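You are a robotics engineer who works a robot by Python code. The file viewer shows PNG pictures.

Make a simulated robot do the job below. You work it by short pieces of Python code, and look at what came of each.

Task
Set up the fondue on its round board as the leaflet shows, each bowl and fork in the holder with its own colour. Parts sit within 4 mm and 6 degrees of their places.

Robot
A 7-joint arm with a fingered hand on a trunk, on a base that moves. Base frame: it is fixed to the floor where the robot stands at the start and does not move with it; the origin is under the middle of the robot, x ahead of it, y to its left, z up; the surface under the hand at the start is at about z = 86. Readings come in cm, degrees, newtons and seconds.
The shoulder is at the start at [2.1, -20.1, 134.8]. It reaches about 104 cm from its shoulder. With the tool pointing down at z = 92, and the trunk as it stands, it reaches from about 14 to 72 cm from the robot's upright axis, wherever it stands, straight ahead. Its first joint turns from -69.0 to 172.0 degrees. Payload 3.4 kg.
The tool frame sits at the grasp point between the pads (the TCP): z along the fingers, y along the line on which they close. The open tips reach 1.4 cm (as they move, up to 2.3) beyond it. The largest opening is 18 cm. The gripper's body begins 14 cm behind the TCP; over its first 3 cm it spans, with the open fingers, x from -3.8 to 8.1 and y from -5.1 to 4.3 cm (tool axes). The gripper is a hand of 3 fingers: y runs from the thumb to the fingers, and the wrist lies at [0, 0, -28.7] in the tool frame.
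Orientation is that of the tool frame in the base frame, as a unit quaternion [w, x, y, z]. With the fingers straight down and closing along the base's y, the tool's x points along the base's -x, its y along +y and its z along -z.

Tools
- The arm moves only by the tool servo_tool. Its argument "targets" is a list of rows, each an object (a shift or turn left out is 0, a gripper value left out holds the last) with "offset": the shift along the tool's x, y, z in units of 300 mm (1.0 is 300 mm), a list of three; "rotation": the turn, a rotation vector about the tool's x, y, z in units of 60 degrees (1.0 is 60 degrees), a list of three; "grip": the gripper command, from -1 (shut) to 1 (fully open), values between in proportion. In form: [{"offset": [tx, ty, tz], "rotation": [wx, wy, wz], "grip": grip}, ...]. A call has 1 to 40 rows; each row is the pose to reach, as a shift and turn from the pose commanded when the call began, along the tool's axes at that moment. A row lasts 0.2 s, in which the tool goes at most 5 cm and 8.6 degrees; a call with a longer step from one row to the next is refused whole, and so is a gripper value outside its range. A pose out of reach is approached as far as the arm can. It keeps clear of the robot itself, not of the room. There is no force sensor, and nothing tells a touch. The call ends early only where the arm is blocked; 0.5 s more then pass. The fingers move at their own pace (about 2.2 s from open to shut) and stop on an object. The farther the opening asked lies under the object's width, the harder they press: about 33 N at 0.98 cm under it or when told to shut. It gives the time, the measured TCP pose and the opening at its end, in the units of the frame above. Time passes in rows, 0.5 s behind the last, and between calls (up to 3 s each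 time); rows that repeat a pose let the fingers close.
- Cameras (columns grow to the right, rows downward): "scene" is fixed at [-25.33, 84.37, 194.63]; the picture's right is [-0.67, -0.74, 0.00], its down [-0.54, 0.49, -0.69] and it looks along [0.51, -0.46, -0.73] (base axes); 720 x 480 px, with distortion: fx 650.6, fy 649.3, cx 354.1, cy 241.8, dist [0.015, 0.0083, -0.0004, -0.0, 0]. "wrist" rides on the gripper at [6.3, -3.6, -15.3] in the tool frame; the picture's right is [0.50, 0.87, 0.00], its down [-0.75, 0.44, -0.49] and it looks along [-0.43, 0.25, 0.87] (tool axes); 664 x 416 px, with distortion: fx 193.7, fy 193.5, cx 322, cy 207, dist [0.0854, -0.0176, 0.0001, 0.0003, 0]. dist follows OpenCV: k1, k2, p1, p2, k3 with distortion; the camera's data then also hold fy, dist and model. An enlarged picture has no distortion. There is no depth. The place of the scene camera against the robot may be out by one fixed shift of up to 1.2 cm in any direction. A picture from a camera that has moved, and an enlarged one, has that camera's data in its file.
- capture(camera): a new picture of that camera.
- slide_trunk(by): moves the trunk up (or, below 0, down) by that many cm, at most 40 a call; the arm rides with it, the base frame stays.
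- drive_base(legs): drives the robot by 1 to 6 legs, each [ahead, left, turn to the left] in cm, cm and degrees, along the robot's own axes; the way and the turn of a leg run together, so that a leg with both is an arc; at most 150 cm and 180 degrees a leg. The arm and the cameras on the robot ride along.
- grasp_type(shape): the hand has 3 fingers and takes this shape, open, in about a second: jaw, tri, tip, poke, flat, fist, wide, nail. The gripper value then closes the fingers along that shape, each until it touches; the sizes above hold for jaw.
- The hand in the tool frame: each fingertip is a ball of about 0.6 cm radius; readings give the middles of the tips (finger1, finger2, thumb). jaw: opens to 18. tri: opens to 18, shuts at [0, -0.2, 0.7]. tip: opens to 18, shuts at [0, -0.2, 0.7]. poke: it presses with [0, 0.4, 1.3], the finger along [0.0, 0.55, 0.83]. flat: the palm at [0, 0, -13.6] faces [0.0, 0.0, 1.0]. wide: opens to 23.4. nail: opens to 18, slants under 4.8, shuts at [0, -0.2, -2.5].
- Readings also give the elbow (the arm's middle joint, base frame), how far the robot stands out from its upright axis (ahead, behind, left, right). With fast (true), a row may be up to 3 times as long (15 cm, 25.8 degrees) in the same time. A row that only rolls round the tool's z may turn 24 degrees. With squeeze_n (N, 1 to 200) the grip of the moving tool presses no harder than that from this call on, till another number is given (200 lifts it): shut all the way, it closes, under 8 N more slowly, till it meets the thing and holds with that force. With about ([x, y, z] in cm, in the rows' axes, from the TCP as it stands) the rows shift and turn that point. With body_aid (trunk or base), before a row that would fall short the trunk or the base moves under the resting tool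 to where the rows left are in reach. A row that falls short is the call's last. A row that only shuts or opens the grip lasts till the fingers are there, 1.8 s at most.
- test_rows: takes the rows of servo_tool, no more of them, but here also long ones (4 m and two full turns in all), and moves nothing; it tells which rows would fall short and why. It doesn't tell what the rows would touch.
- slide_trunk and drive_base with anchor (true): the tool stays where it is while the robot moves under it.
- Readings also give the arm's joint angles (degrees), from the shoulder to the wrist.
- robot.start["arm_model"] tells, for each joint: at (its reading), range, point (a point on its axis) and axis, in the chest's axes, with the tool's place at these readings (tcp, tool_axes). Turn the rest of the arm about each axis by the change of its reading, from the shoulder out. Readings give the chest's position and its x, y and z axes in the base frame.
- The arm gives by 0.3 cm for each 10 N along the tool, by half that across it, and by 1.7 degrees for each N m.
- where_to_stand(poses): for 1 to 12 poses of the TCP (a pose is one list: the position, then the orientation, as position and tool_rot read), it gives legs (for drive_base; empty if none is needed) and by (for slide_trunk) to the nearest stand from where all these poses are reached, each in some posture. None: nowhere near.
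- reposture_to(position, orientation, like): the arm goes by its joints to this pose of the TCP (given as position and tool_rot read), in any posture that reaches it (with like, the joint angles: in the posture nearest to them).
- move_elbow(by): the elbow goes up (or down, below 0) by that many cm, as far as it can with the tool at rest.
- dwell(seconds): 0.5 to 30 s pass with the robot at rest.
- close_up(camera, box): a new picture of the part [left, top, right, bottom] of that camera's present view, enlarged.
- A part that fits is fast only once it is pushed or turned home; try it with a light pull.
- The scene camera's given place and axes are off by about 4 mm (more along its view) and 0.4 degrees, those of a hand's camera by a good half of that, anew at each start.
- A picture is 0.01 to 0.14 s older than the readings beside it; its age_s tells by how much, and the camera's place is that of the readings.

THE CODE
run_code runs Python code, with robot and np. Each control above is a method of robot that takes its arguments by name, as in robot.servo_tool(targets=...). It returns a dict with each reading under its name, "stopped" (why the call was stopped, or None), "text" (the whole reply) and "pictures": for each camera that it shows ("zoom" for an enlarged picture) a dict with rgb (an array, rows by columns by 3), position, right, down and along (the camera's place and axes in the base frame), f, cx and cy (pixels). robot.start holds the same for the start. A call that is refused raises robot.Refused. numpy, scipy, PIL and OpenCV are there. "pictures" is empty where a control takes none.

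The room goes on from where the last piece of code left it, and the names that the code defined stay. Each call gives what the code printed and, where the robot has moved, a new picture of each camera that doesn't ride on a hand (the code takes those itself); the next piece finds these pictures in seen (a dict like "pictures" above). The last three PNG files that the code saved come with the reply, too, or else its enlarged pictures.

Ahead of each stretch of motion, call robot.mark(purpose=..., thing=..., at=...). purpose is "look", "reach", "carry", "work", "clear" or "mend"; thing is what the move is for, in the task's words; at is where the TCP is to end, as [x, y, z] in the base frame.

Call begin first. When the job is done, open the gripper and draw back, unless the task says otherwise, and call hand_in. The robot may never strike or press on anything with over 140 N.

Request:
begin()

```text
The code runs in /workdir/runs/start0.
time_s: 0.0
position: [42.66, -41.62, 107.22]
tool_rot: [0.0, 0.001, 1.0, 0.002]
opening: 18.0
shape: jaw
fingertips: [[8.3, 4.76, 0.67], [-8.3, 4.78, 0.78], [0.01, -9.63, 0.74]]
joint angles: [-21.7, 124.6, -2.1, 105.4, -62.1, 58.3, 103.7]
elbow: [13.08, -51.7, 153.84]
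trunk travel left (down, up): [-45.3, 8.9]
robot x, y, heading: [0.12, -0.05, 0.0]
stands out: [51.9, 28.1, 26.2, 60.6]
chest position: [0.42, -0.71, 134.75]
chest axes: [[1.0, 0.0, -0.0062], [0.0, 1.0, 0.0057], [0.0062, -0.0057, 1.0]]
at 0 s; pictures: scene
```

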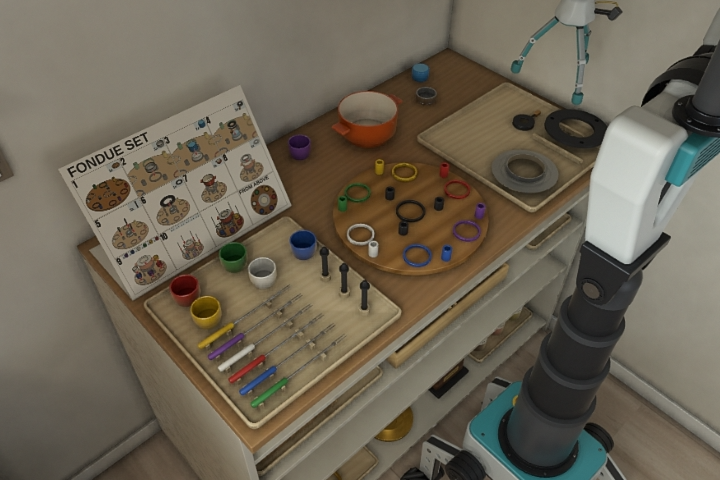

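```python
print(robot.start.keys())
print(robot.start['arm_model'])
from PIL import Image
def save(p,name,scale=1):
    im=Image.fromarray(p['rgb'])
    if scale!=1: im=im.resize((int(im.width*scale),int(im.height*scale)),Image.LANCZOS)
    im.save(name)
r=robot.close_up(camera='scene',box=[50,80,300,305])
print(r['text'])
p=r['pictures']['zoom']; print({k:v for k,v in p.items() if k!='rgb'},p['rgb'].shape)
save(p,'a.png')
r=robot.capture(camera='wrist'); p=r['pictures']['wrist']; print({k:v for k,v in p.items() if k!='rgb'},p['rgb'].shape)
save(p,'b.png',2)
```

```text
dict_keys(['stopped', 'text', 'time_s', 'position', 'tool_rot', 'opening', 'shape', 'fingertips', 'joint angles', 'elbow', 'trunk travel left (down, up)', 'robot x, y, heading', 'stands out', 'chest position', 'chest axes', 'pictures', 'arm_model'])
{'at': [-21.66, 124.59, -2.06, 105.41, -62.13, 58.29, 103.69], 'range': [[-66.0, 170.0], [-23.0, 147.0], [-147.0, 147.0], [2.0, 144.0], [-164.0, 164.0], [-115.0, 115.0], [-172.0, 172.0]], 'point': [[1.74, -11.84, 0.13], [1.74, -19.33, 0.17], [4.15, -28.8, 6.32], [12.71, -50.97, 19.4], [23.58, -51.3, 14.78], [42.06, -40.11, 2.1], [42.1, -40.17, -3.4]], 'axis': [[0.0, -1.0, 0.0057], [-0.9301, 0.0021, 0.3674], [0.2085, -0.8202, 0.5327], [0.3357, 0.5716, 0.7487], [0.8301, 0.1961, -0.5219], [-0.2366, 0.9715, -0.0114], [0.0068, -0.01, -0.9999]], 'slides': [False, False, False, False, False, False, False], 'tcp': [42.25, -40.4, -26.62], 'tool_axes': [[-1.0, -0.0001, -0.0068], [0.0, 0.9999, -0.01], [0.0068, -0.01, -0.9999]]}
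2.14 times; it has an f, cx and cy of its own
{'position': array([-25.33,  84.37, 194.63]), 'right': array([-0.669 , -0.7432,  0.    ]), 'down': array([-0.5402,  0.4863, -0.6868]), 'along': array([ 0.5105, -0.4595, -0.7268]), 'f': 1393.1, 'cx': 742.0, 'cy': 346.6, 'age_s': 0.106} (482, 720, 3)
{'position': array([ 36.41, -45.23, 122.67]), 'right': array([-0.5006,  0.8657,  0.0014]), 'down': array([0.7544, 0.4355, 0.4912]), 'along': array([ 0.4246,  0.2469, -0.8711]), 'f': 193.7, 'cx': 322.0, 'cy': 207.0, 'fy': 193.5, 'dist': array([ 0.0854, -0.0176,  0.0001,  0.0003,  0.    ]), 'model': 'radial', 'age_s': 0.034} (416, 664, 3)
at 0 s; pictures: a.png, b.png
```

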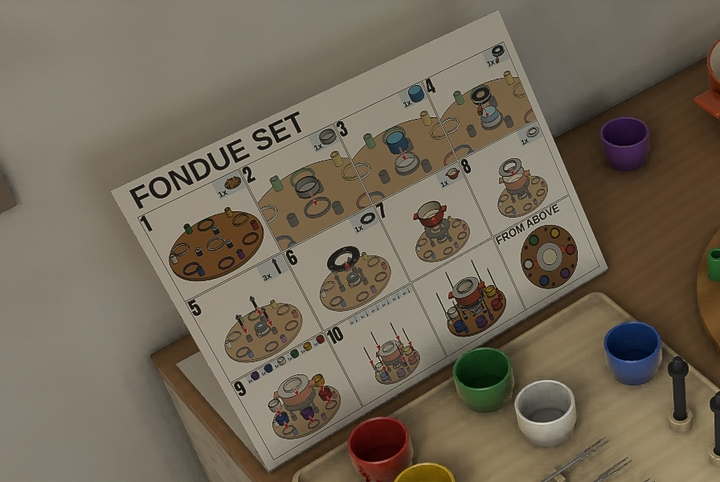

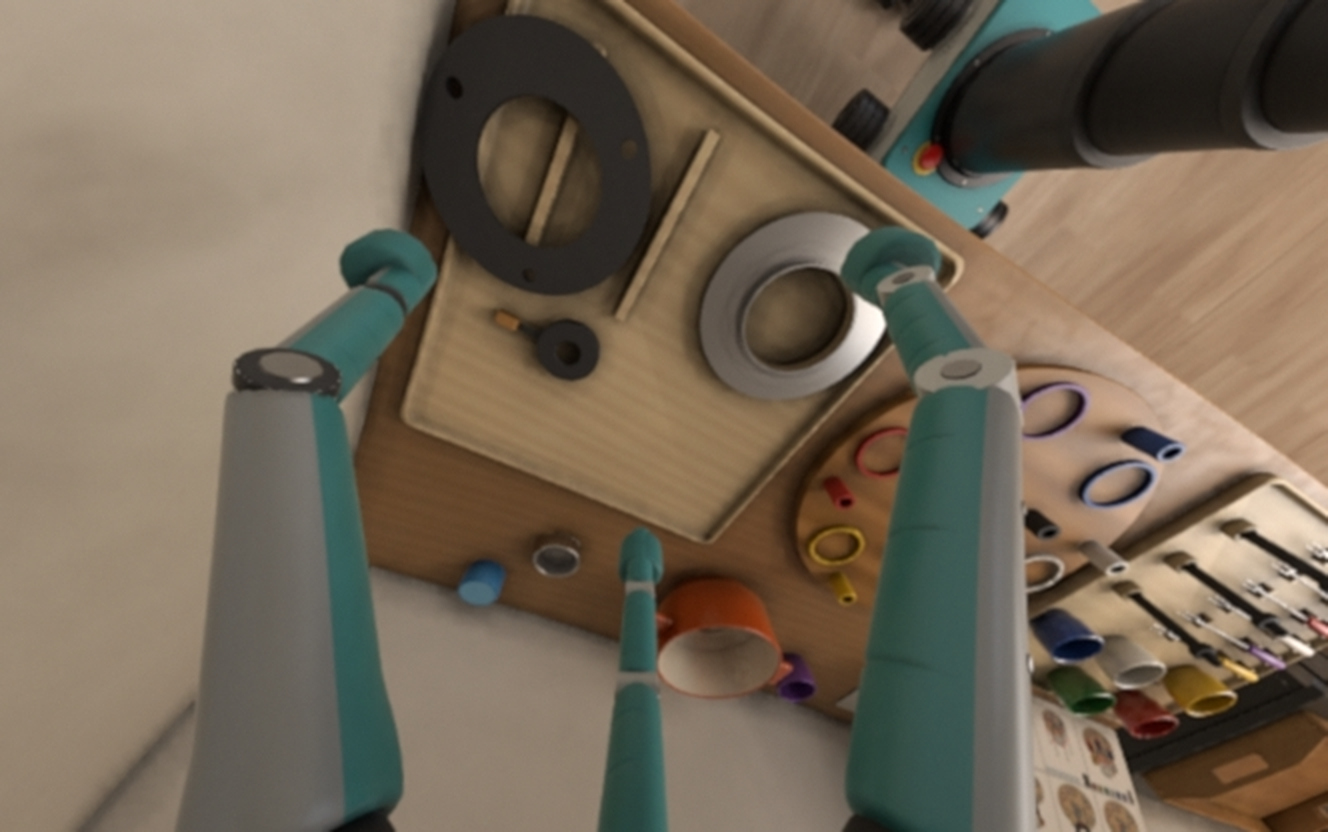

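```python
import cv2
def zoom(cam,box,name=None):
    r=robot.close_up(camera=cam,box=box)
    p=r['pictures']['zoom']
    if name: save(p,name)
    return p
z1=zoom('scene',[85,125,205,205],'a.png')
z2=zoom('scene',[150,85,270,165],'b.png')
z3=zoom('scene',[170,145,290,225],'c.png')
```

```text
at 0 s; pictures: a.png, b.png, c.png
```

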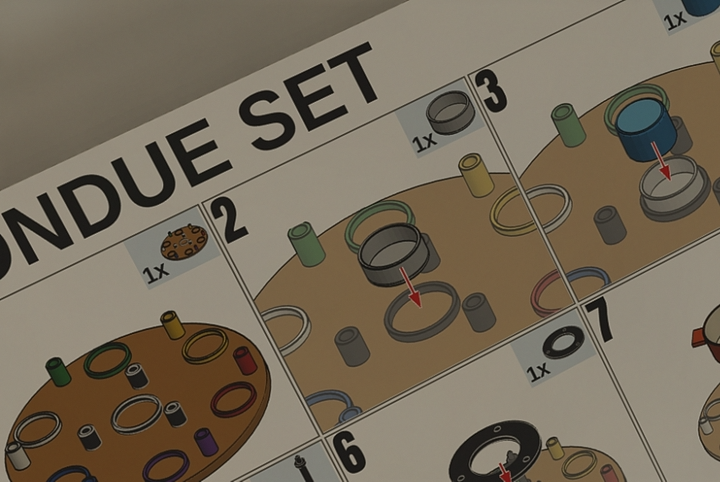

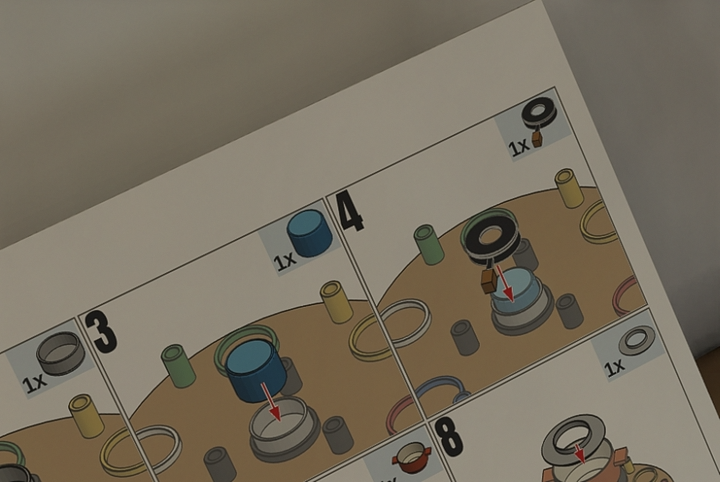

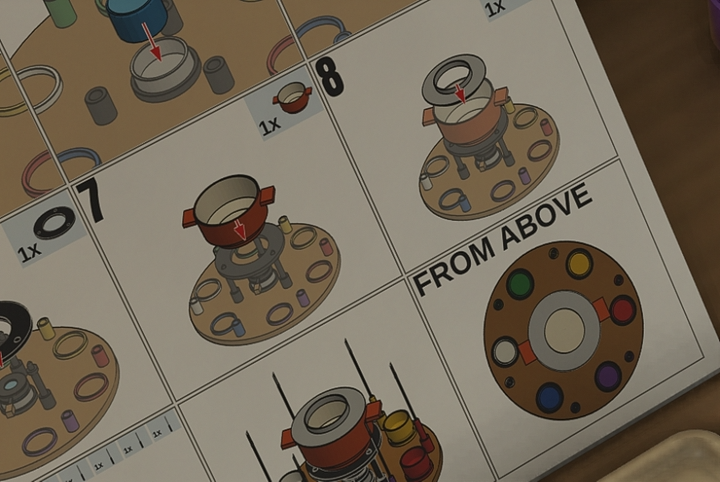

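```python
z4=zoom('scene',[95,180,215,260],'a.png')
z5=zoom('scene',[110,220,230,300],'b.png')
z6=zoom('scene',[180,170,300,250],'c.png')
```

```text
at 0 s; pictures: a.png, b.png, c.png
```

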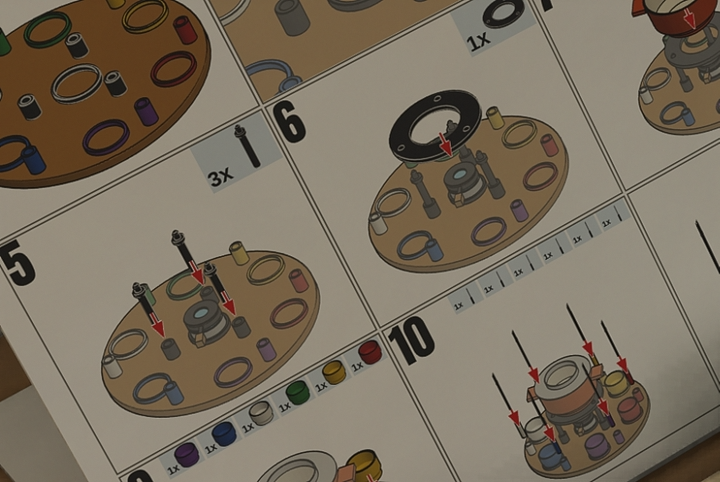

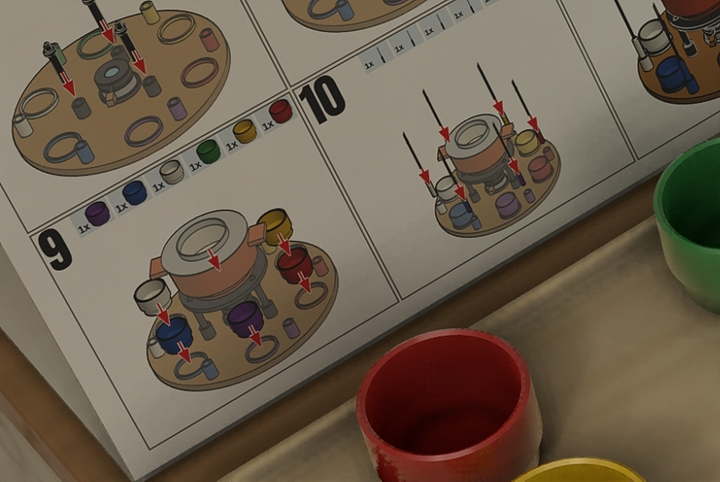

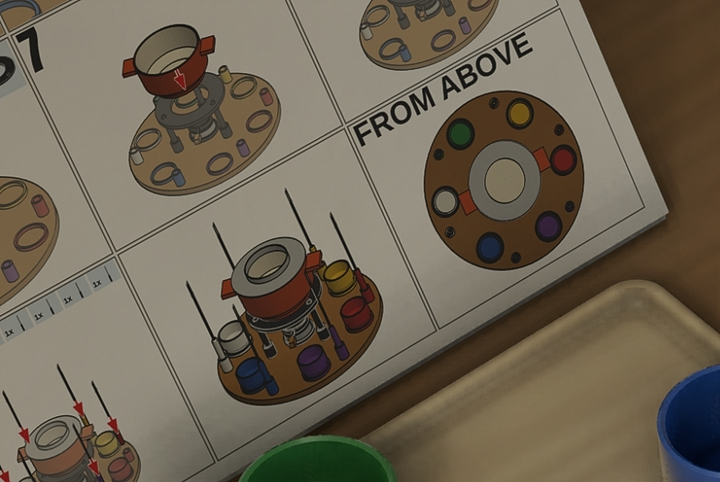

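```python
zb=zoom('scene',[320,150,500,280],'a.png')
zc=zoom('scene',[460,90,620,210],'b.png')
zd=zoom('scene',[320,50,460,150],'c.png')
```

```text
at 0 s; pictures: a.png, b.png, c.png
```

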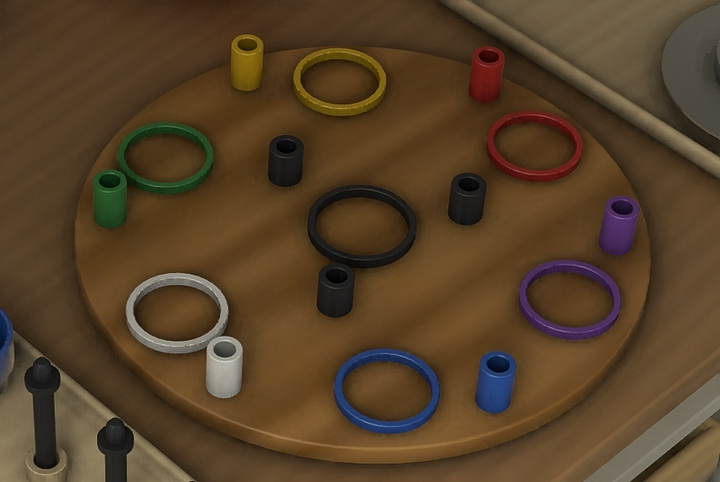

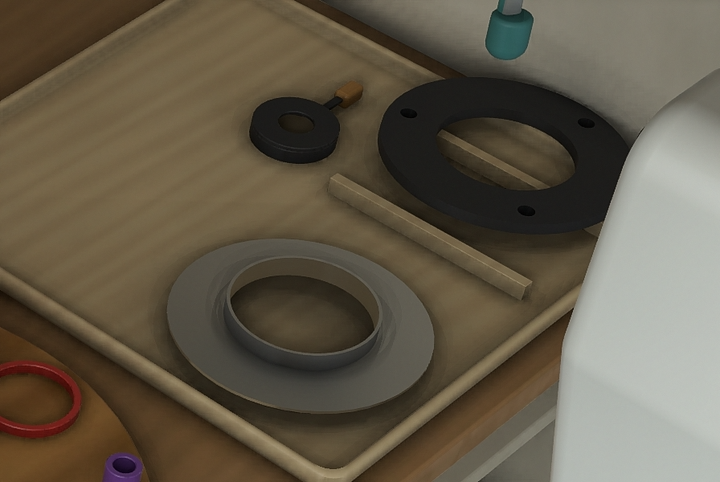

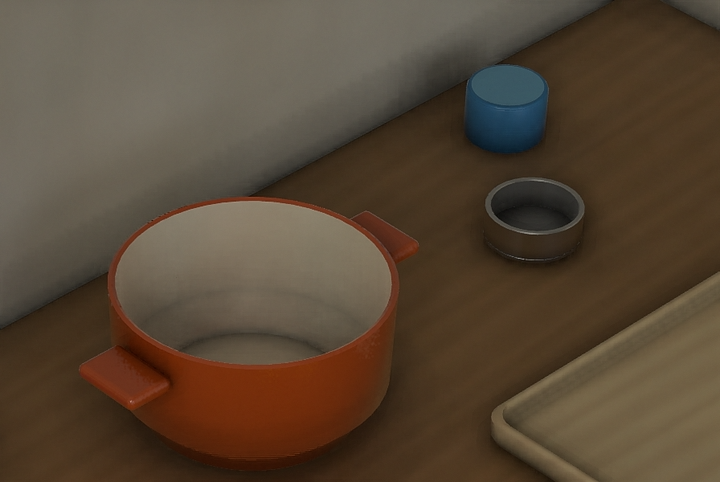

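```python
ze=zoom('scene',[180,270,370,415],'a.png')
zf=zoom('scene',[280,225,400,325],'b.png')
zg=zoom('scene',[160,225,320,335],'c.png')
```

```text
at 0 s; pictures: a.png, b.png, c.png
```

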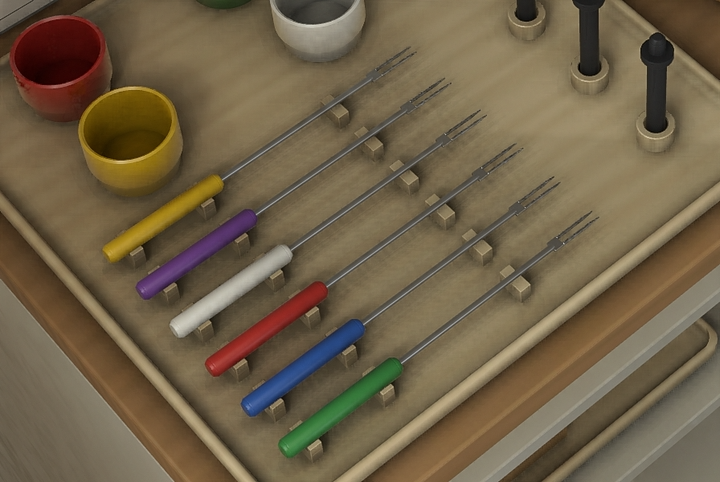

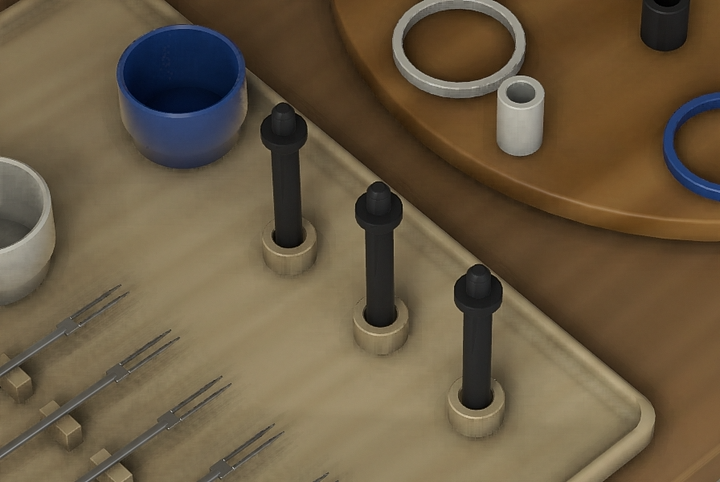

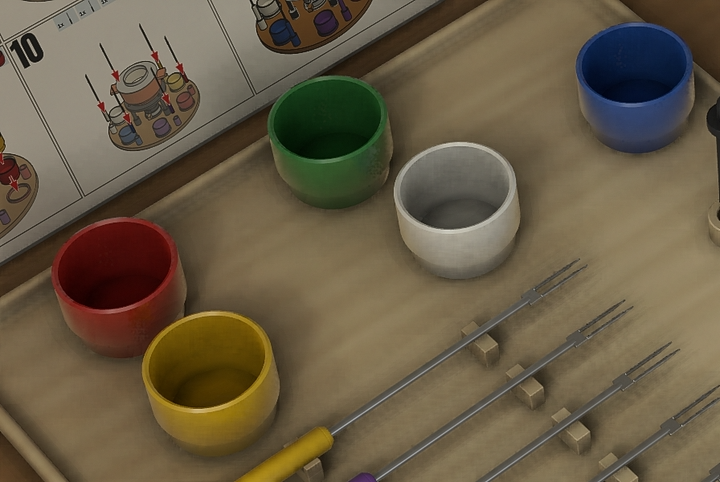

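```python
def crop(p,box,s,name):
    im=Image.fromarray(p['rgb']).crop(box)
    im=im.resize((int(im.width*s),int(im.height*s)),Image.BICUBIC)
    a=np.array(im).astype(float)
    a=np.clip(a*1.5,0,255).astype(np.uint8)
    Image.fromarray(a).save(name)
crop(z2,(380,130,660,400),4,'a.png')
crop(z4,(80,60,600,440),2.6,'b.png')
crop(z6,(170,80,620,420),3,'c.png')
```

```text
at 0 s; pictures: a.png, b.png, c.png
```

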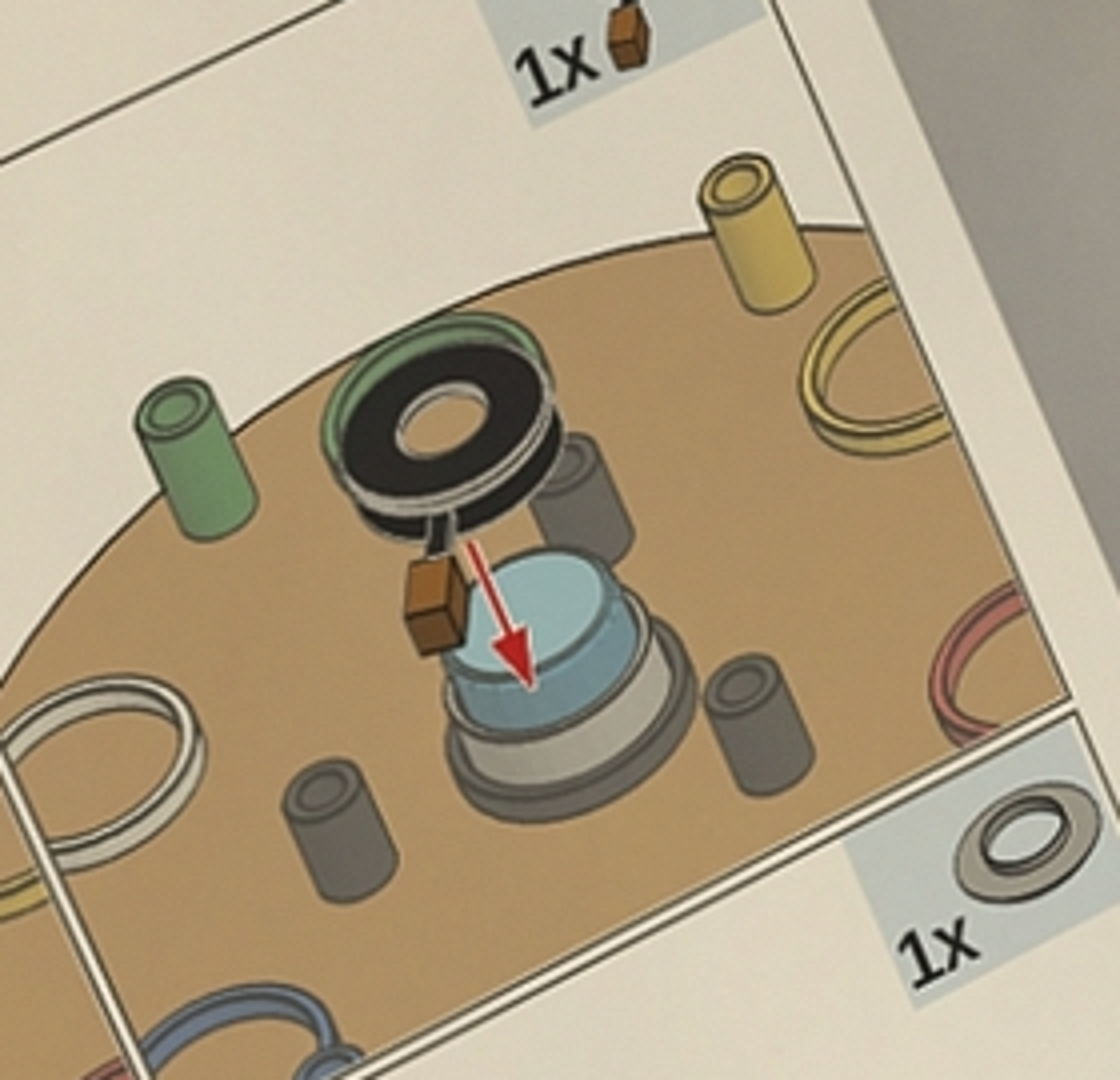

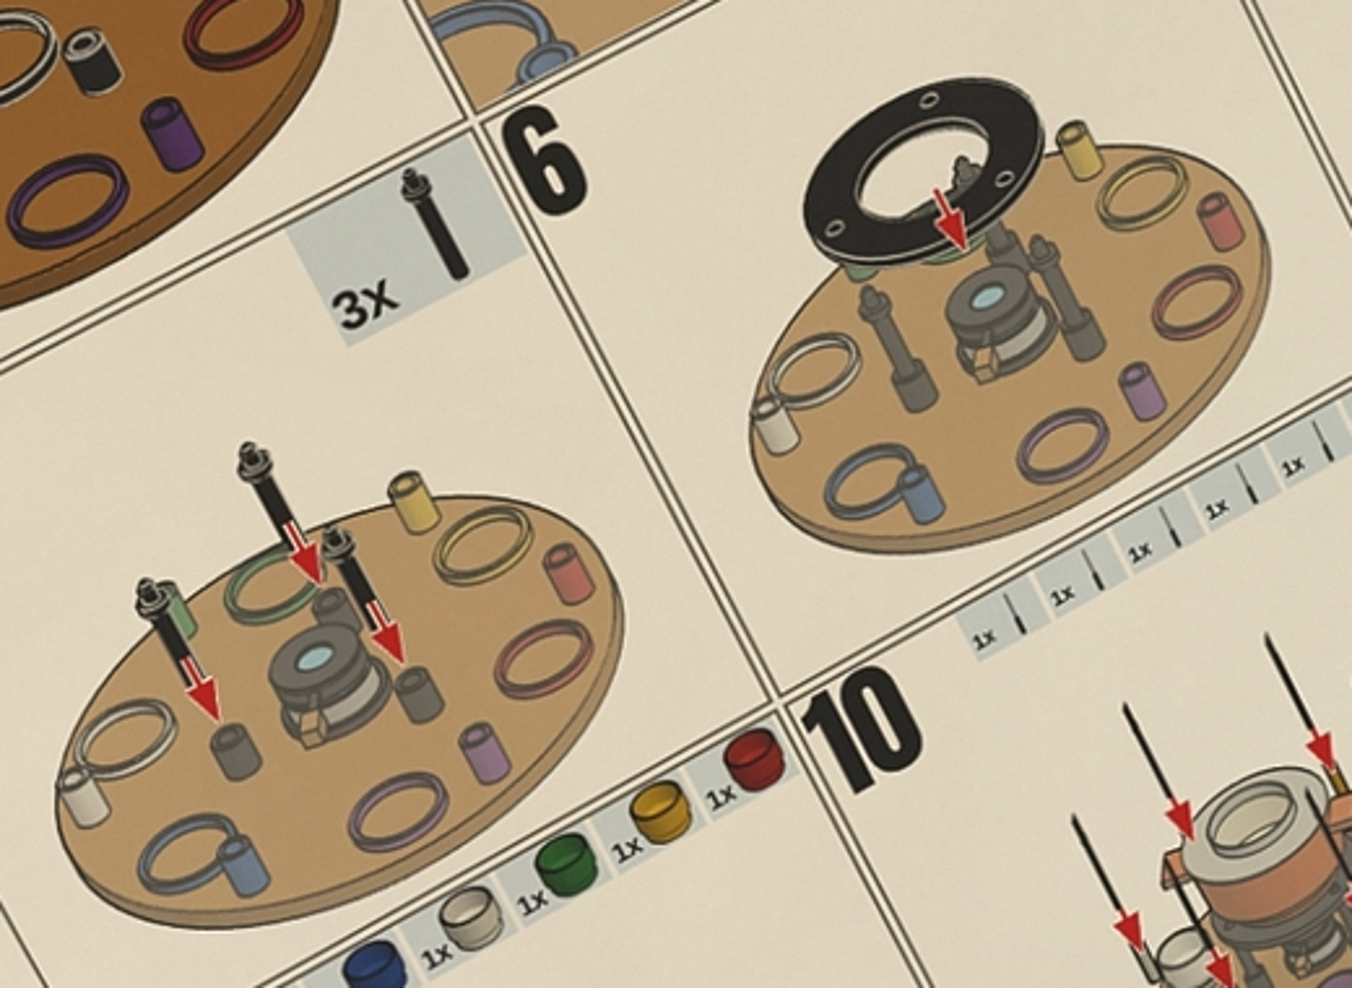

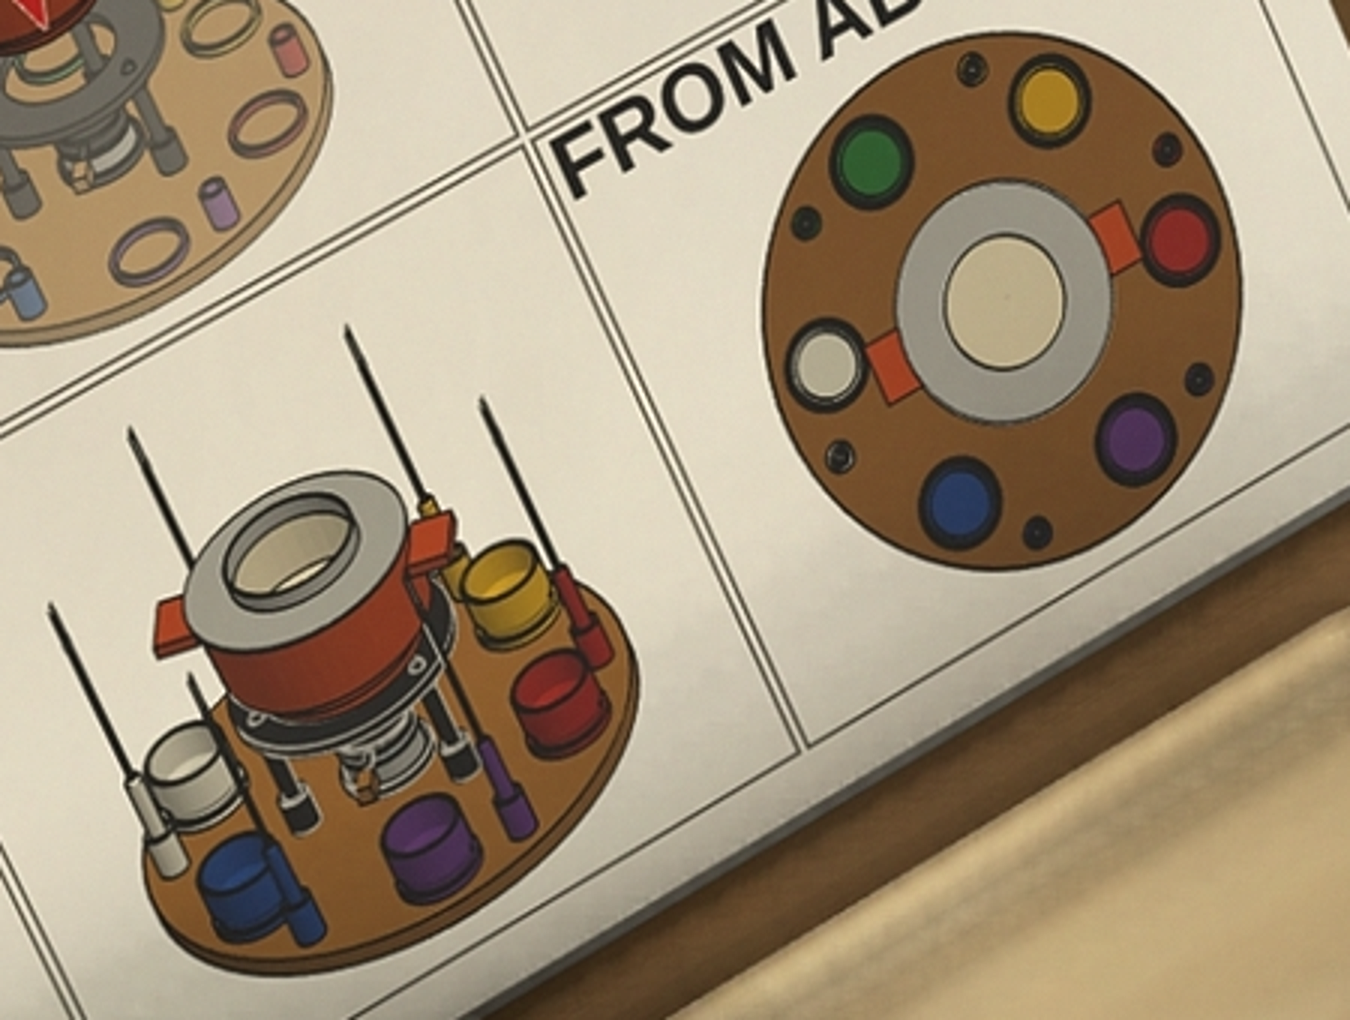

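```python
import pickle
from scipy.spatial.transform import Rotation as Rot
def proj(p,X):
    X=np.atleast_2d(np.array(X,float)); d=X-p['position']
    x=d@p['right']; y=d@p['down']; z=d@p['along']
    a=x/z; b=y/z
    if 'dist' in p:
        k1,k2,p1,p2,k3=p['dist']; r2=a*a+b*b; s=1+k1*r2+k2*r2*r2+k3*r2**3
        a,b=a*s+2*p1*a*b+p2*(r2+2*a*a), b*s+p1*(r2+2*b*b)+2*p2*a*b
    return np.stack([p['f']*a+p['cx'],p.get('fy',p['f'])*b+p['cy']],1)
def ray(p,uv):
    uv=np.atleast_2d(np.array(uv,float))
    if 'dist' in p:
        K=np.array([[p['f'],0,p['cx']],[0,p.get('fy',p['f']),p['cy']],[0,0,1]])
        n=cv2.undistortPointsIter(uv.reshape(-1,1,2),K,np.array(p['dist']),None,None,(3,50,1e-9)).reshape(-1,2)
    else: n=(uv-[p['cx'],p['cy']])/p['f']
    d=n[:,:1]*p['right']+n[:,1:]*p['down']+p['along']
    return d/np.linalg.norm(d,axis=1,keepdims=True)
def onz(p,uv,z):
    d=ray(p,uv); t=(z-p['position'][2])/d[:,2]
    return p['position']+d*t[:,None]
def tri(obs):
    A=np.zeros((3,3));b=np.zeros(3)
    for p,uv in obs:
        d=ray(p,uv)[0]; M=np.eye(3)-np.outer(d,d); A+=M; b+=M@p['position']
    X=np.linalg.solve(A,b)
    return X,[np.linalg.norm(np.cross(X-p['position'],ray(p,uv)[0])) for p,uv in obs]
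w0=robot.capture(camera='wrist')['pictures']['wrist']
s0=robot.capture(camera='scene')['pictures']['scene']
wa=zoom('wrist',[215,245,330,320],'a.png')
wb=zoom('wrist',[200,0,400,200],'b.png')
wc=zoom('wrist',[380,170,610,320],'c.png')
for p in (wa,wb,wc): print({k:v for k,v in p.items() if k!='rgb'},p['rgb'].shape)
```

```text
{'position': array([ 36.41, -45.23, 122.67]), 'right': array([-0.5006,  0.8657,  0.0014]), 'down': array([0.7544, 0.4355, 0.4912]), 'along': array([ 0.4246,  0.2469, -0.8711]), 'f': 1099.6, 'cx': 605.2, 'cy': -210.6, 'age_s': 0.034} (415, 664, 3)
{'position': array([ 36.41, -45.23, 122.67]), 'right': array([-0.5006,  0.8657,  0.0014]), 'down': array([0.7544, 0.4355, 0.4912]), 'along': array([ 0.4246,  0.2469, -0.8711]), 'f': 429.5, 'cx': 378.0, 'cy': 430.1, 'age_s': 0.034} (415, 664, 3)
{'position': array([ 36.41, -45.23, 122.67]), 'right': array([-0.5006,  0.8657,  0.0014]), 'down': array([0.7544, 0.4355, 0.4912]), 'along': array([ 0.4246,  0.2469, -0.8711]), 'f': 549.8, 'cx': -119.6, 'cy': 103.9, 'age_s': 0.034} (415, 664, 3)
at 0 s; pictures: a.png, b.png, c.png
```

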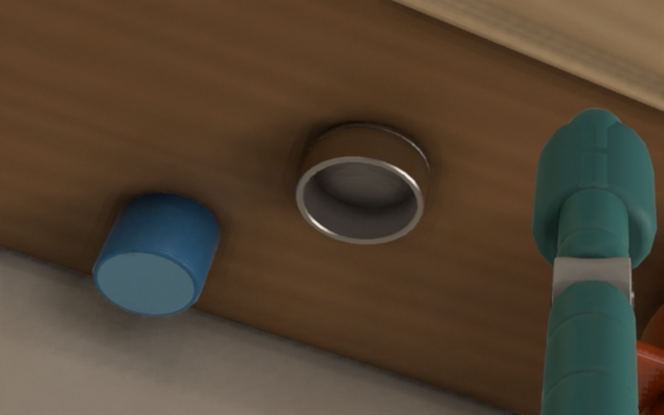

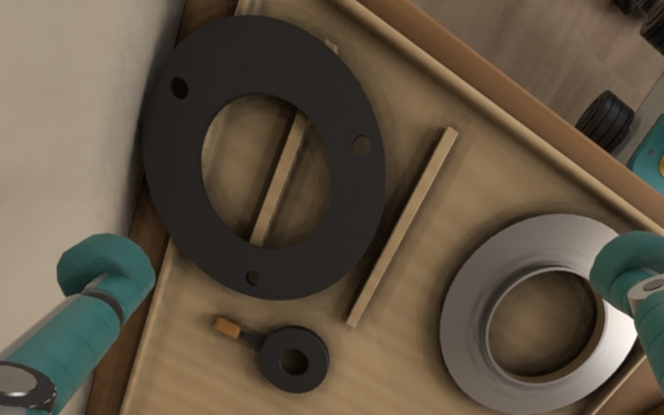

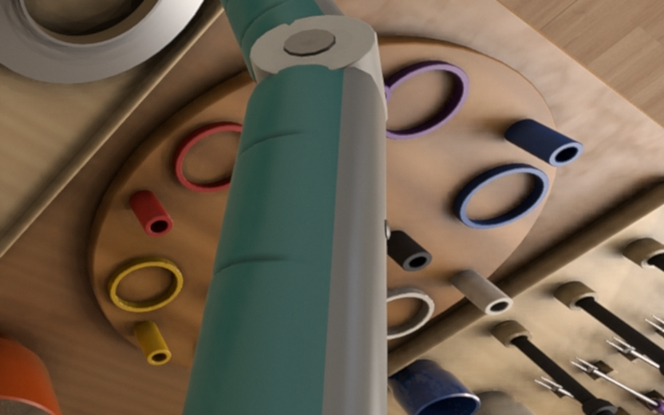

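```python
np.set_printoptions(precision=2,suppress=True,linewidth=160)
C={'can':[(zd,(507,85)),(wa,(145,283))],'cup':[(zd,(534,205)),(wa,(360,200))],
'h1':[(zc,(408,113)),(wb,(253,278))],'h2':[(zc,(586,122)),(wb,(179,88))],'h3':[(zc,(526,210)),(wb,(361,145))],
'lid':[(zc,(296,121)),(wb,(293,362))],'guard':[(zc,(303,305)),(wb,(545,325))],
'red':[(zb,(487,53)),(wc,(159,227))],'yellow':[(zb,(247,44)),(wc,(158,358))],'blue':[(zb,(497,360)),(wc,(566,154))],'white':[(zb,(224,347)),(wc,(499,306))],'black':[(zb,(335,274)),(wc,(416,261))]}
for k,o in C.items():
    X,e=tri(o); print(k,X,np.round(e,2))
# fingertips in scene
st=robot.start
def R_of(q): return Rot.from_quat([q[1],q[2],q[3],q[0]])
R0=R_of(st['tool_rot']); tips=np.array(st['position'])+R0.apply(np.array(st['fingertips']))
print(tips,proj(s0,tips))
zt=zoom('scene',[495,20,615,115],'a.png'); print(proj(zt,tips))
wt=zoom('wrist',[150,90,250,170],'b.png'); print(proj(wt,tips))
wt2=zoom('wrist',[400,90,500,170],'c.png'); print(proj(wt2,tips),proj(wa,tips))
```

```text
can [ 85.21 -41.42  91.12] [0.94 0.94]
cup [ 76.46 -34.85  90.07] [0.84 0.84]
h1 [ 45.47 -49.94  91.64] [0.06 0.06]
h2 [ 37.47 -57.82  91.46] [0.37 0.37]
h3 [ 34.72 -47.35  91.26] [0.24 0.24]
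lid [ 50.36 -44.95  90.6 ] [0.28 0.28]
guard [ 38.12 -29.83  90.91] [0.27 0.27]
red [ 50.46 -13.77  92.44] [0.5 0.5]
yellow [61.79 -2.78 92.19] [0.56 0.56]
blue [31.83  5.71 92.07] [0.32 0.32]
white [43.04 16.82 91.98] [0.47 0.47]
black [43.39  7.29 91.39] [0.46 0.46]
[[ 34.37 -36.84 106.57]
 [ 50.97 -36.85 106.46]
 [ 42.63 -51.25 106.44]] [[571.92 108.61]
 [514.49  79.39]
 [578.26  71.54]]
[[446.3  449.22]
 [155.96 300.52]
 [477.67 261.74]]
[[1512.31  209.61]
 [ 949.55  910.16]
 [ 388.88  204.16]]
[[ 243.21  208.71]
 [-319.55  909.26]
 [-880.22  203.26]] [[1201.66 -628.95]
 [ 602.27  117.19]
 [   5.1  -634.76]]
at 0 s; pictures: a.png, b.png, c.png
```

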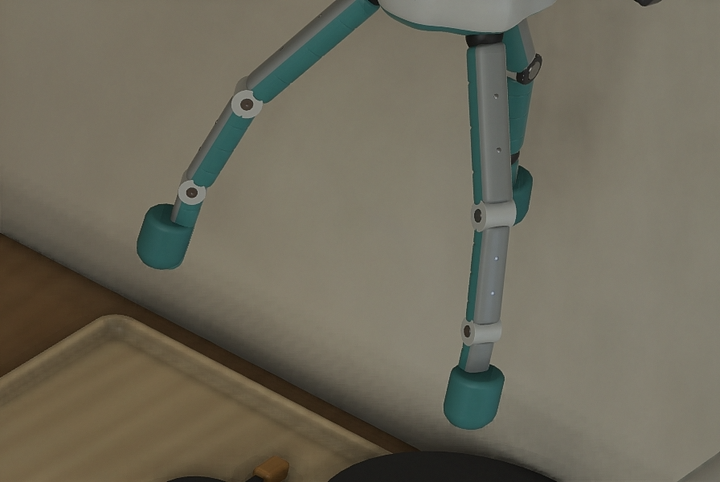

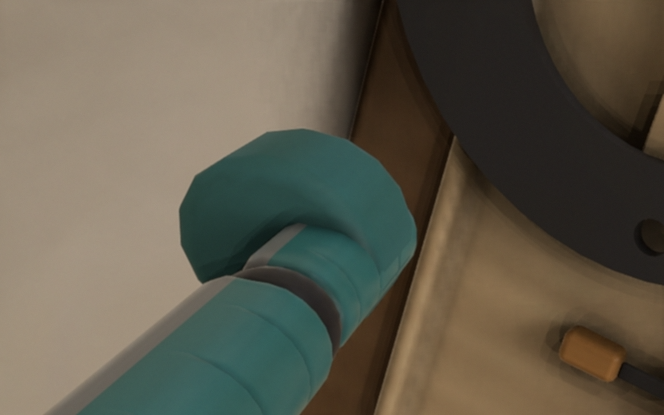

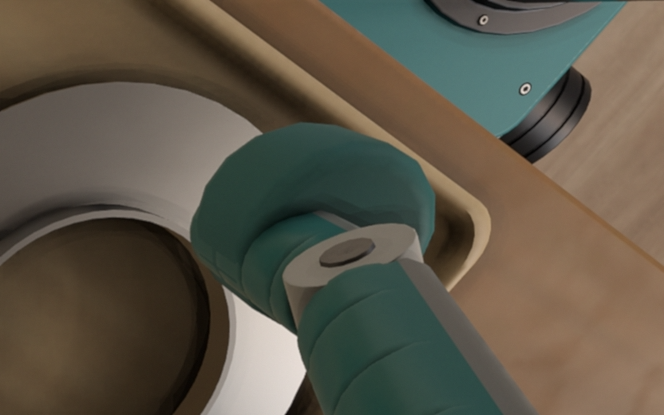

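```python
src=r'''
import numpy as np, cv2
from PIL import Image, ImageDraw
from scipy.optimize import least_squares
from scipy.ndimage import map_coordinates, gaussian_filter
from scipy.spatial.transform import Rotation as Rot
CAL={'scene':np.zeros(6),'wrist':np.zeros(6)}
def corr(p,cal=None):
    # corrected camera; cal = (rotvec in cam axes [rad], shift in cam axes [cm])
    if cal is None: cal=CAL[p['cam']]
    q=dict(p); A=np.stack([p['right'],p['down'],p['along']],1)
    U,_,Vt=np.linalg.svd(A); A=U@Vt
    B=A@Rot.from_rotvec(cal[:3]).as_matrix()
    q['right'],q['down'],q['along']=B.T; q['position']=p['position']+A@cal[3:6]
    return q
def basis(n):
    n=np.array(n,float); n/=np.linalg.norm(n)
    a=np.array([1.,0,0]) if abs(n[0])<0.9 else np.array([0,1.,0])
    u=a-n*(a@n); u/=np.linalg.norm(u); return u,np.cross(n,u),n
def circ(c,r,n=(0,0,1),N=90,a=None):
    u,v,_=basis(n)
    if a is None: a=np.linspace(0,2*np.pi,N,endpoint=False)
    return np.array(c,float)+r*(np.cos(a)[:,None]*u+np.sin(a)[:,None]*v)
def edges(q,c,r,n=(0,0,1),S=5,N=90,arc=None,sig=0.8,minG=1.5):
    a=np.linspace(0,2*np.pi,N,endpoint=False) if arc is None else np.radians(np.linspace(arc[0],arc[1],N))
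    P=proj(q,circ(c,r,n,a=a)); P2=proj(q,circ(c,r,n,a=a+1e-3)); T=P2-P; T/=np.linalg.norm(T,axis=1,keepdims=True)
    Nn=np.stack([T[:,1],-T[:,0]],1)
    im=gaussian_filter(np.sqrt(q['rgb'].astype(float))*16,(sig,sig,0)); H,W=im.shape[:2]
    s=np.arange(-S-1,S+1.01,0.25); out=[]
    for p,nn,t in zip(P,Nn,T):
        pts=p+s[:,None]*nn
        if pts[:,0].min()<2 or pts[:,1].min()<2 or pts[:,0].max()>W-3 or pts[:,1].max()>H-3: continue
        pr=sum(np.stack([map_coordinates(im[...,k],[(pts+d*t)[:,1],(pts+d*t)[:,0]],order=1) for k in range(3)],1) for d in(-1,0,1))/3
        g=np.linalg.norm(pr[4:]-pr[:-4],axis=1); ss=s[2:-2]
        gw=g*np.exp(-0.5*(ss/(S*1.0))**2)
        i=np.argmax(gw)
        while 0<i<len(g)-1 and (g[i+1]>g[i] or g[i-1]>g[i]): i+= 1 if g[i+1]>g[i-1] else -1
        if i<=0 or i>=len(g)-1 or g[i]<minG: continue
        w=np.clip(g[max(i-4,0):i+5]-0.7*g[i],0,None); out.append(p+nn*(w@ss[max(i-4,0):i+5])/w.sum())
    return np.array(out).reshape(-1,2)
def cres(q,E,c,r,n=(0,0,1)):
    # pixel distance of the edge points from the projected circle
    u,v,n=basis(n); d=ray(q,E); t=((np.array(c)-q['position'])@n)/(d@n)
    X=q['position']+d*t[:,None]-c; a=np.arctan2(X@v,X@u)
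    P=proj(q,circ(c,r,n,a=a)); T=proj(q,circ(c,r,n,a=a+1e-3))-P; T/=np.linalg.norm(T,axis=1,keepdims=True)
    return (E-P)[:,0]*T[:,1]-(E-P)[:,1]*T[:,0]
def fitc(q,c,r,n=(0,0,1),Ss=(6,3,2),fixr=False,arc=None,N=90,freez=False):
    c=np.array(c,float)
    for S in Ss:
        E=edges(q,c,r,n,S,N,arc)
        if len(E)<8: return c,r,E,9
        def un(x):
            if freez: return x[:3],r
            return np.array([x[0],x[1],c[2]]),(r if fixr else x[2])
        f=lambda x:cres(q,E,*un(x),n)
        o=least_squares(f,[c[0],c[1],c[2] if freez else r],loss='cauchy',f_scale=0.5)
        c,r=un(o.x)
    e=cres(q,E,c,r,n); k=np.abs(e)<1.0
    return c,r,E[k],(round(float(np.sqrt(np.mean(e[k]**2))),2),round(k.sum()/N,2))
def show(q,name,curves=(),pts=(),s=2,gain=1.4,box=None):
    a=np.clip(255*(q['rgb']/255.)**(1/gain),0,255).astype(np.uint8); im=Image.fromarray(a)
    o=np.zeros(2)
    if box is not None: im=im.crop(box); o=np.array(box[:2])
    im=im.resize((int(im.width*s),int(im.height*s)),Image.BICUBIC); D=ImageDraw.Draw(im)
    cols=['lime','cyan','magenta','yellow','red','white']
    for i,C in enumerate(curves):
        for u in (proj(q,C)+0.5-o)*s: D.ellipse([u[0]-.8,u[1]-.8,u[0]+.8,u[1]+.8],fill=cols[i%6])
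    for E in pts:
        for u in (np.atleast_2d(E)+0.5-o)*s: D.ellipse([u[0]-1,u[1]-1,u[0]+1,u[1]+1],fill='red')
    if name: im.save(name)
    return im
def sheet(ims,name,cols=3):
    w=max(i.width for i in ims); h=max(i.height for i in ims); rows=(len(ims)+cols-1)//cols
    S=Image.new('RGB',(w*cols,h*rows))
    for k,i in enumerate(ims): S.paste(i,((k%cols)*w,(k//cols)*h))
    S.save(name)
'''
exec(src)
def zoom(cam,box,name=None):
    r=robot.close_up(camera=cam,box=[float(b) for b in box]); p=r['pictures']['zoom']; p['cam']=cam
    if name: save(p,name)
    return p
def cap(cam):
    p=robot.capture(camera=cam)['pictures'][cam]; p['cam']=cam; return p
for p in (s0,zb,zc,zd,ze,zf,zg,zt,z1,z2,z3,z4,z5,z6): p['cam']='scene'
for p in (w0,wa,wb,wc,wt,wt2): p['cam']='wrist'
keys=list(C)
def f(x):
    cal={'scene':x[:6],'wrist':x[6:12]}; res=[]
    for i,k in enumerate(keys):
        for p,uv in C[k]: res+=list((proj(corr(p,cal[p['cam']]),x[12+3*i:15+3*i])[0]-uv)/1.5)
    res+=list(x[:3]/np.radians(0.35))+list(x[3:6]/0.8)+list(x[6:9]/np.radians(0.2))+list(x[9:12]/0.2)
    return np.array(res)
x0=np.concatenate([np.zeros(12)]+[tri(C[k])[0] for k in keys])
o=least_squares(f,x0,loss='soft_l1'); print(np.degrees(o.x[:3]),o.x[3:6],np.degrees(o.x[6:9]),o.x[9:12])
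for i,k in enumerate(keys): print(k,o.x[12+3*i:15+3*i],o.fun[4*i:4*i+4]*1.5)
CAL['scene']=o.x[:6].copy(); CAL['wrist']=o.x[6:12].copy()
print(proj(corr(zt),tips))
```

```text
[-0.45 -0.29 -0.08] [0.18 0.55 0.08] [ 0.02 -0.08  0.09] [-0.01  0.03 -0.01]
can [ 86.4  -41.24  89.24] [-0.01 -0.04  0.01 -0.02]
cup [ 77.48 -34.48  88.19] [ 0.12  0.31 -0.11  0.21]
h1 [ 46.26 -50.47  88.6 ] [-0.39 -0.22  0.09 -0.5 ]
h2 [ 37.91 -58.92  88.27] [-0.18 -0.02 -0.   -0.14]
h3 [ 34.81 -47.42  88.76] [-0.38 -0.08  0.02 -0.35]
lid [ 51.21 -45.05  87.9 ] [-0.18 -0.15  0.08 -0.29]
guard [ 38.18 -28.96  89.12] [ 1.21  0.57 -0.25  2.87]
red [ 50.65 -12.7   91.05] [ 0.16  0.18 -0.09  0.26]
yellow [62.05 -1.72 90.93] [-0.43 -0.74  0.41 -1.24]
blue [31.54  7.05 91.12] [ 0.19  0.14 -0.06  0.28]
white [42.92 18.08 91.05] [-0.02 -0.02  0.01 -0.04]
black [43.3   8.56 90.35] [ 0.06  0.06 -0.03  0.1 ]
[[464.36 409.94]
 [173.2  261.  ]
 [496.92 222.19]]
at 0 s; pictures: none, as the robot has not moved
```

```python
def zat(cam,X,half=None,base=None):
    # 6x picture round a 3D point
    base=base or cap(cam); u=proj(corr(base),X)[0]; H,W=base['rgb'].shape[:2]
    hw=half or W/12; hh=hw*H/W
    x=np.clip(u[0],hw,W-hw); y=np.clip(u[1],hh,H-hh)
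    return zoom(cam,[x-hw,y-hh,x+hw,y+hh])
qb=corr(zb)
init={'hy':((247,44),91,.55),'hr':((487,53),91,.55),'hp':((621,207),91,.55),'hb':((497,360),91,.55),'hw':((224,347),91,.55),'hg':((110,180),91,.55),
's0':((286,146),90.3,.6),'s1':((468,183),90.3,.6),'s2':((335,274),90.3,.6),
'ry':((340,78),88.4,2.7),'rr':((535,143),88.4,2.7),'rp':((570,295),88.4,2.7),'rb':((387,387),88.4,2.7),'rw':((177,309),88.4,2.7),'rg':((165,154),88.4,2.7),'rc':((362,222),88.4,2.9)}
P0={k:onz(qb,v[0],v[1])[0] for k,v in init.items()}
SZ={}
ims=[]
for k in P0:
    SZ[k]=zat('scene',P0[k],base=s0); q=corr(SZ[k]); u=proj(q,P0[k])[0]
    h=50 if k[0]!='r' else 100
    ims.append(show(q,None,box=(int(u[0]-h),int(u[1]-h*.7),int(u[0]+h),int(u[1]+h*1.3)),s=170/h))
    print(k,P0[k])
sheet(ims,'a.png',4)
```

```text
hy [61.91 -1.63 91.  ]
hr [ 50.71 -12.75  91.  ]
hp [35.23 -8.16 91.  ]
hb [31.62  6.96 91.  ]
hw [42.95 18.05 91.  ]
hg [58.09 13.69 91.  ]
s0 [53.56  2.8  90.3 ]
s1 [43.47 -3.31 90.3 ]
s2 [43.34  8.52 90.3 ]
ry [57.43 -6.02 88.4 ]
rr [ 44.43 -10.91  88.4 ]
rp [33.76 -2.28 88.4 ]
rb [35.92 11.42 88.4 ]
rw [48.89 16.36 88.4 ]
rg [59.68  7.65 88.4 ]
rc [46.73  2.64 88.4 ]
at 0 s; pictures: a.png
```

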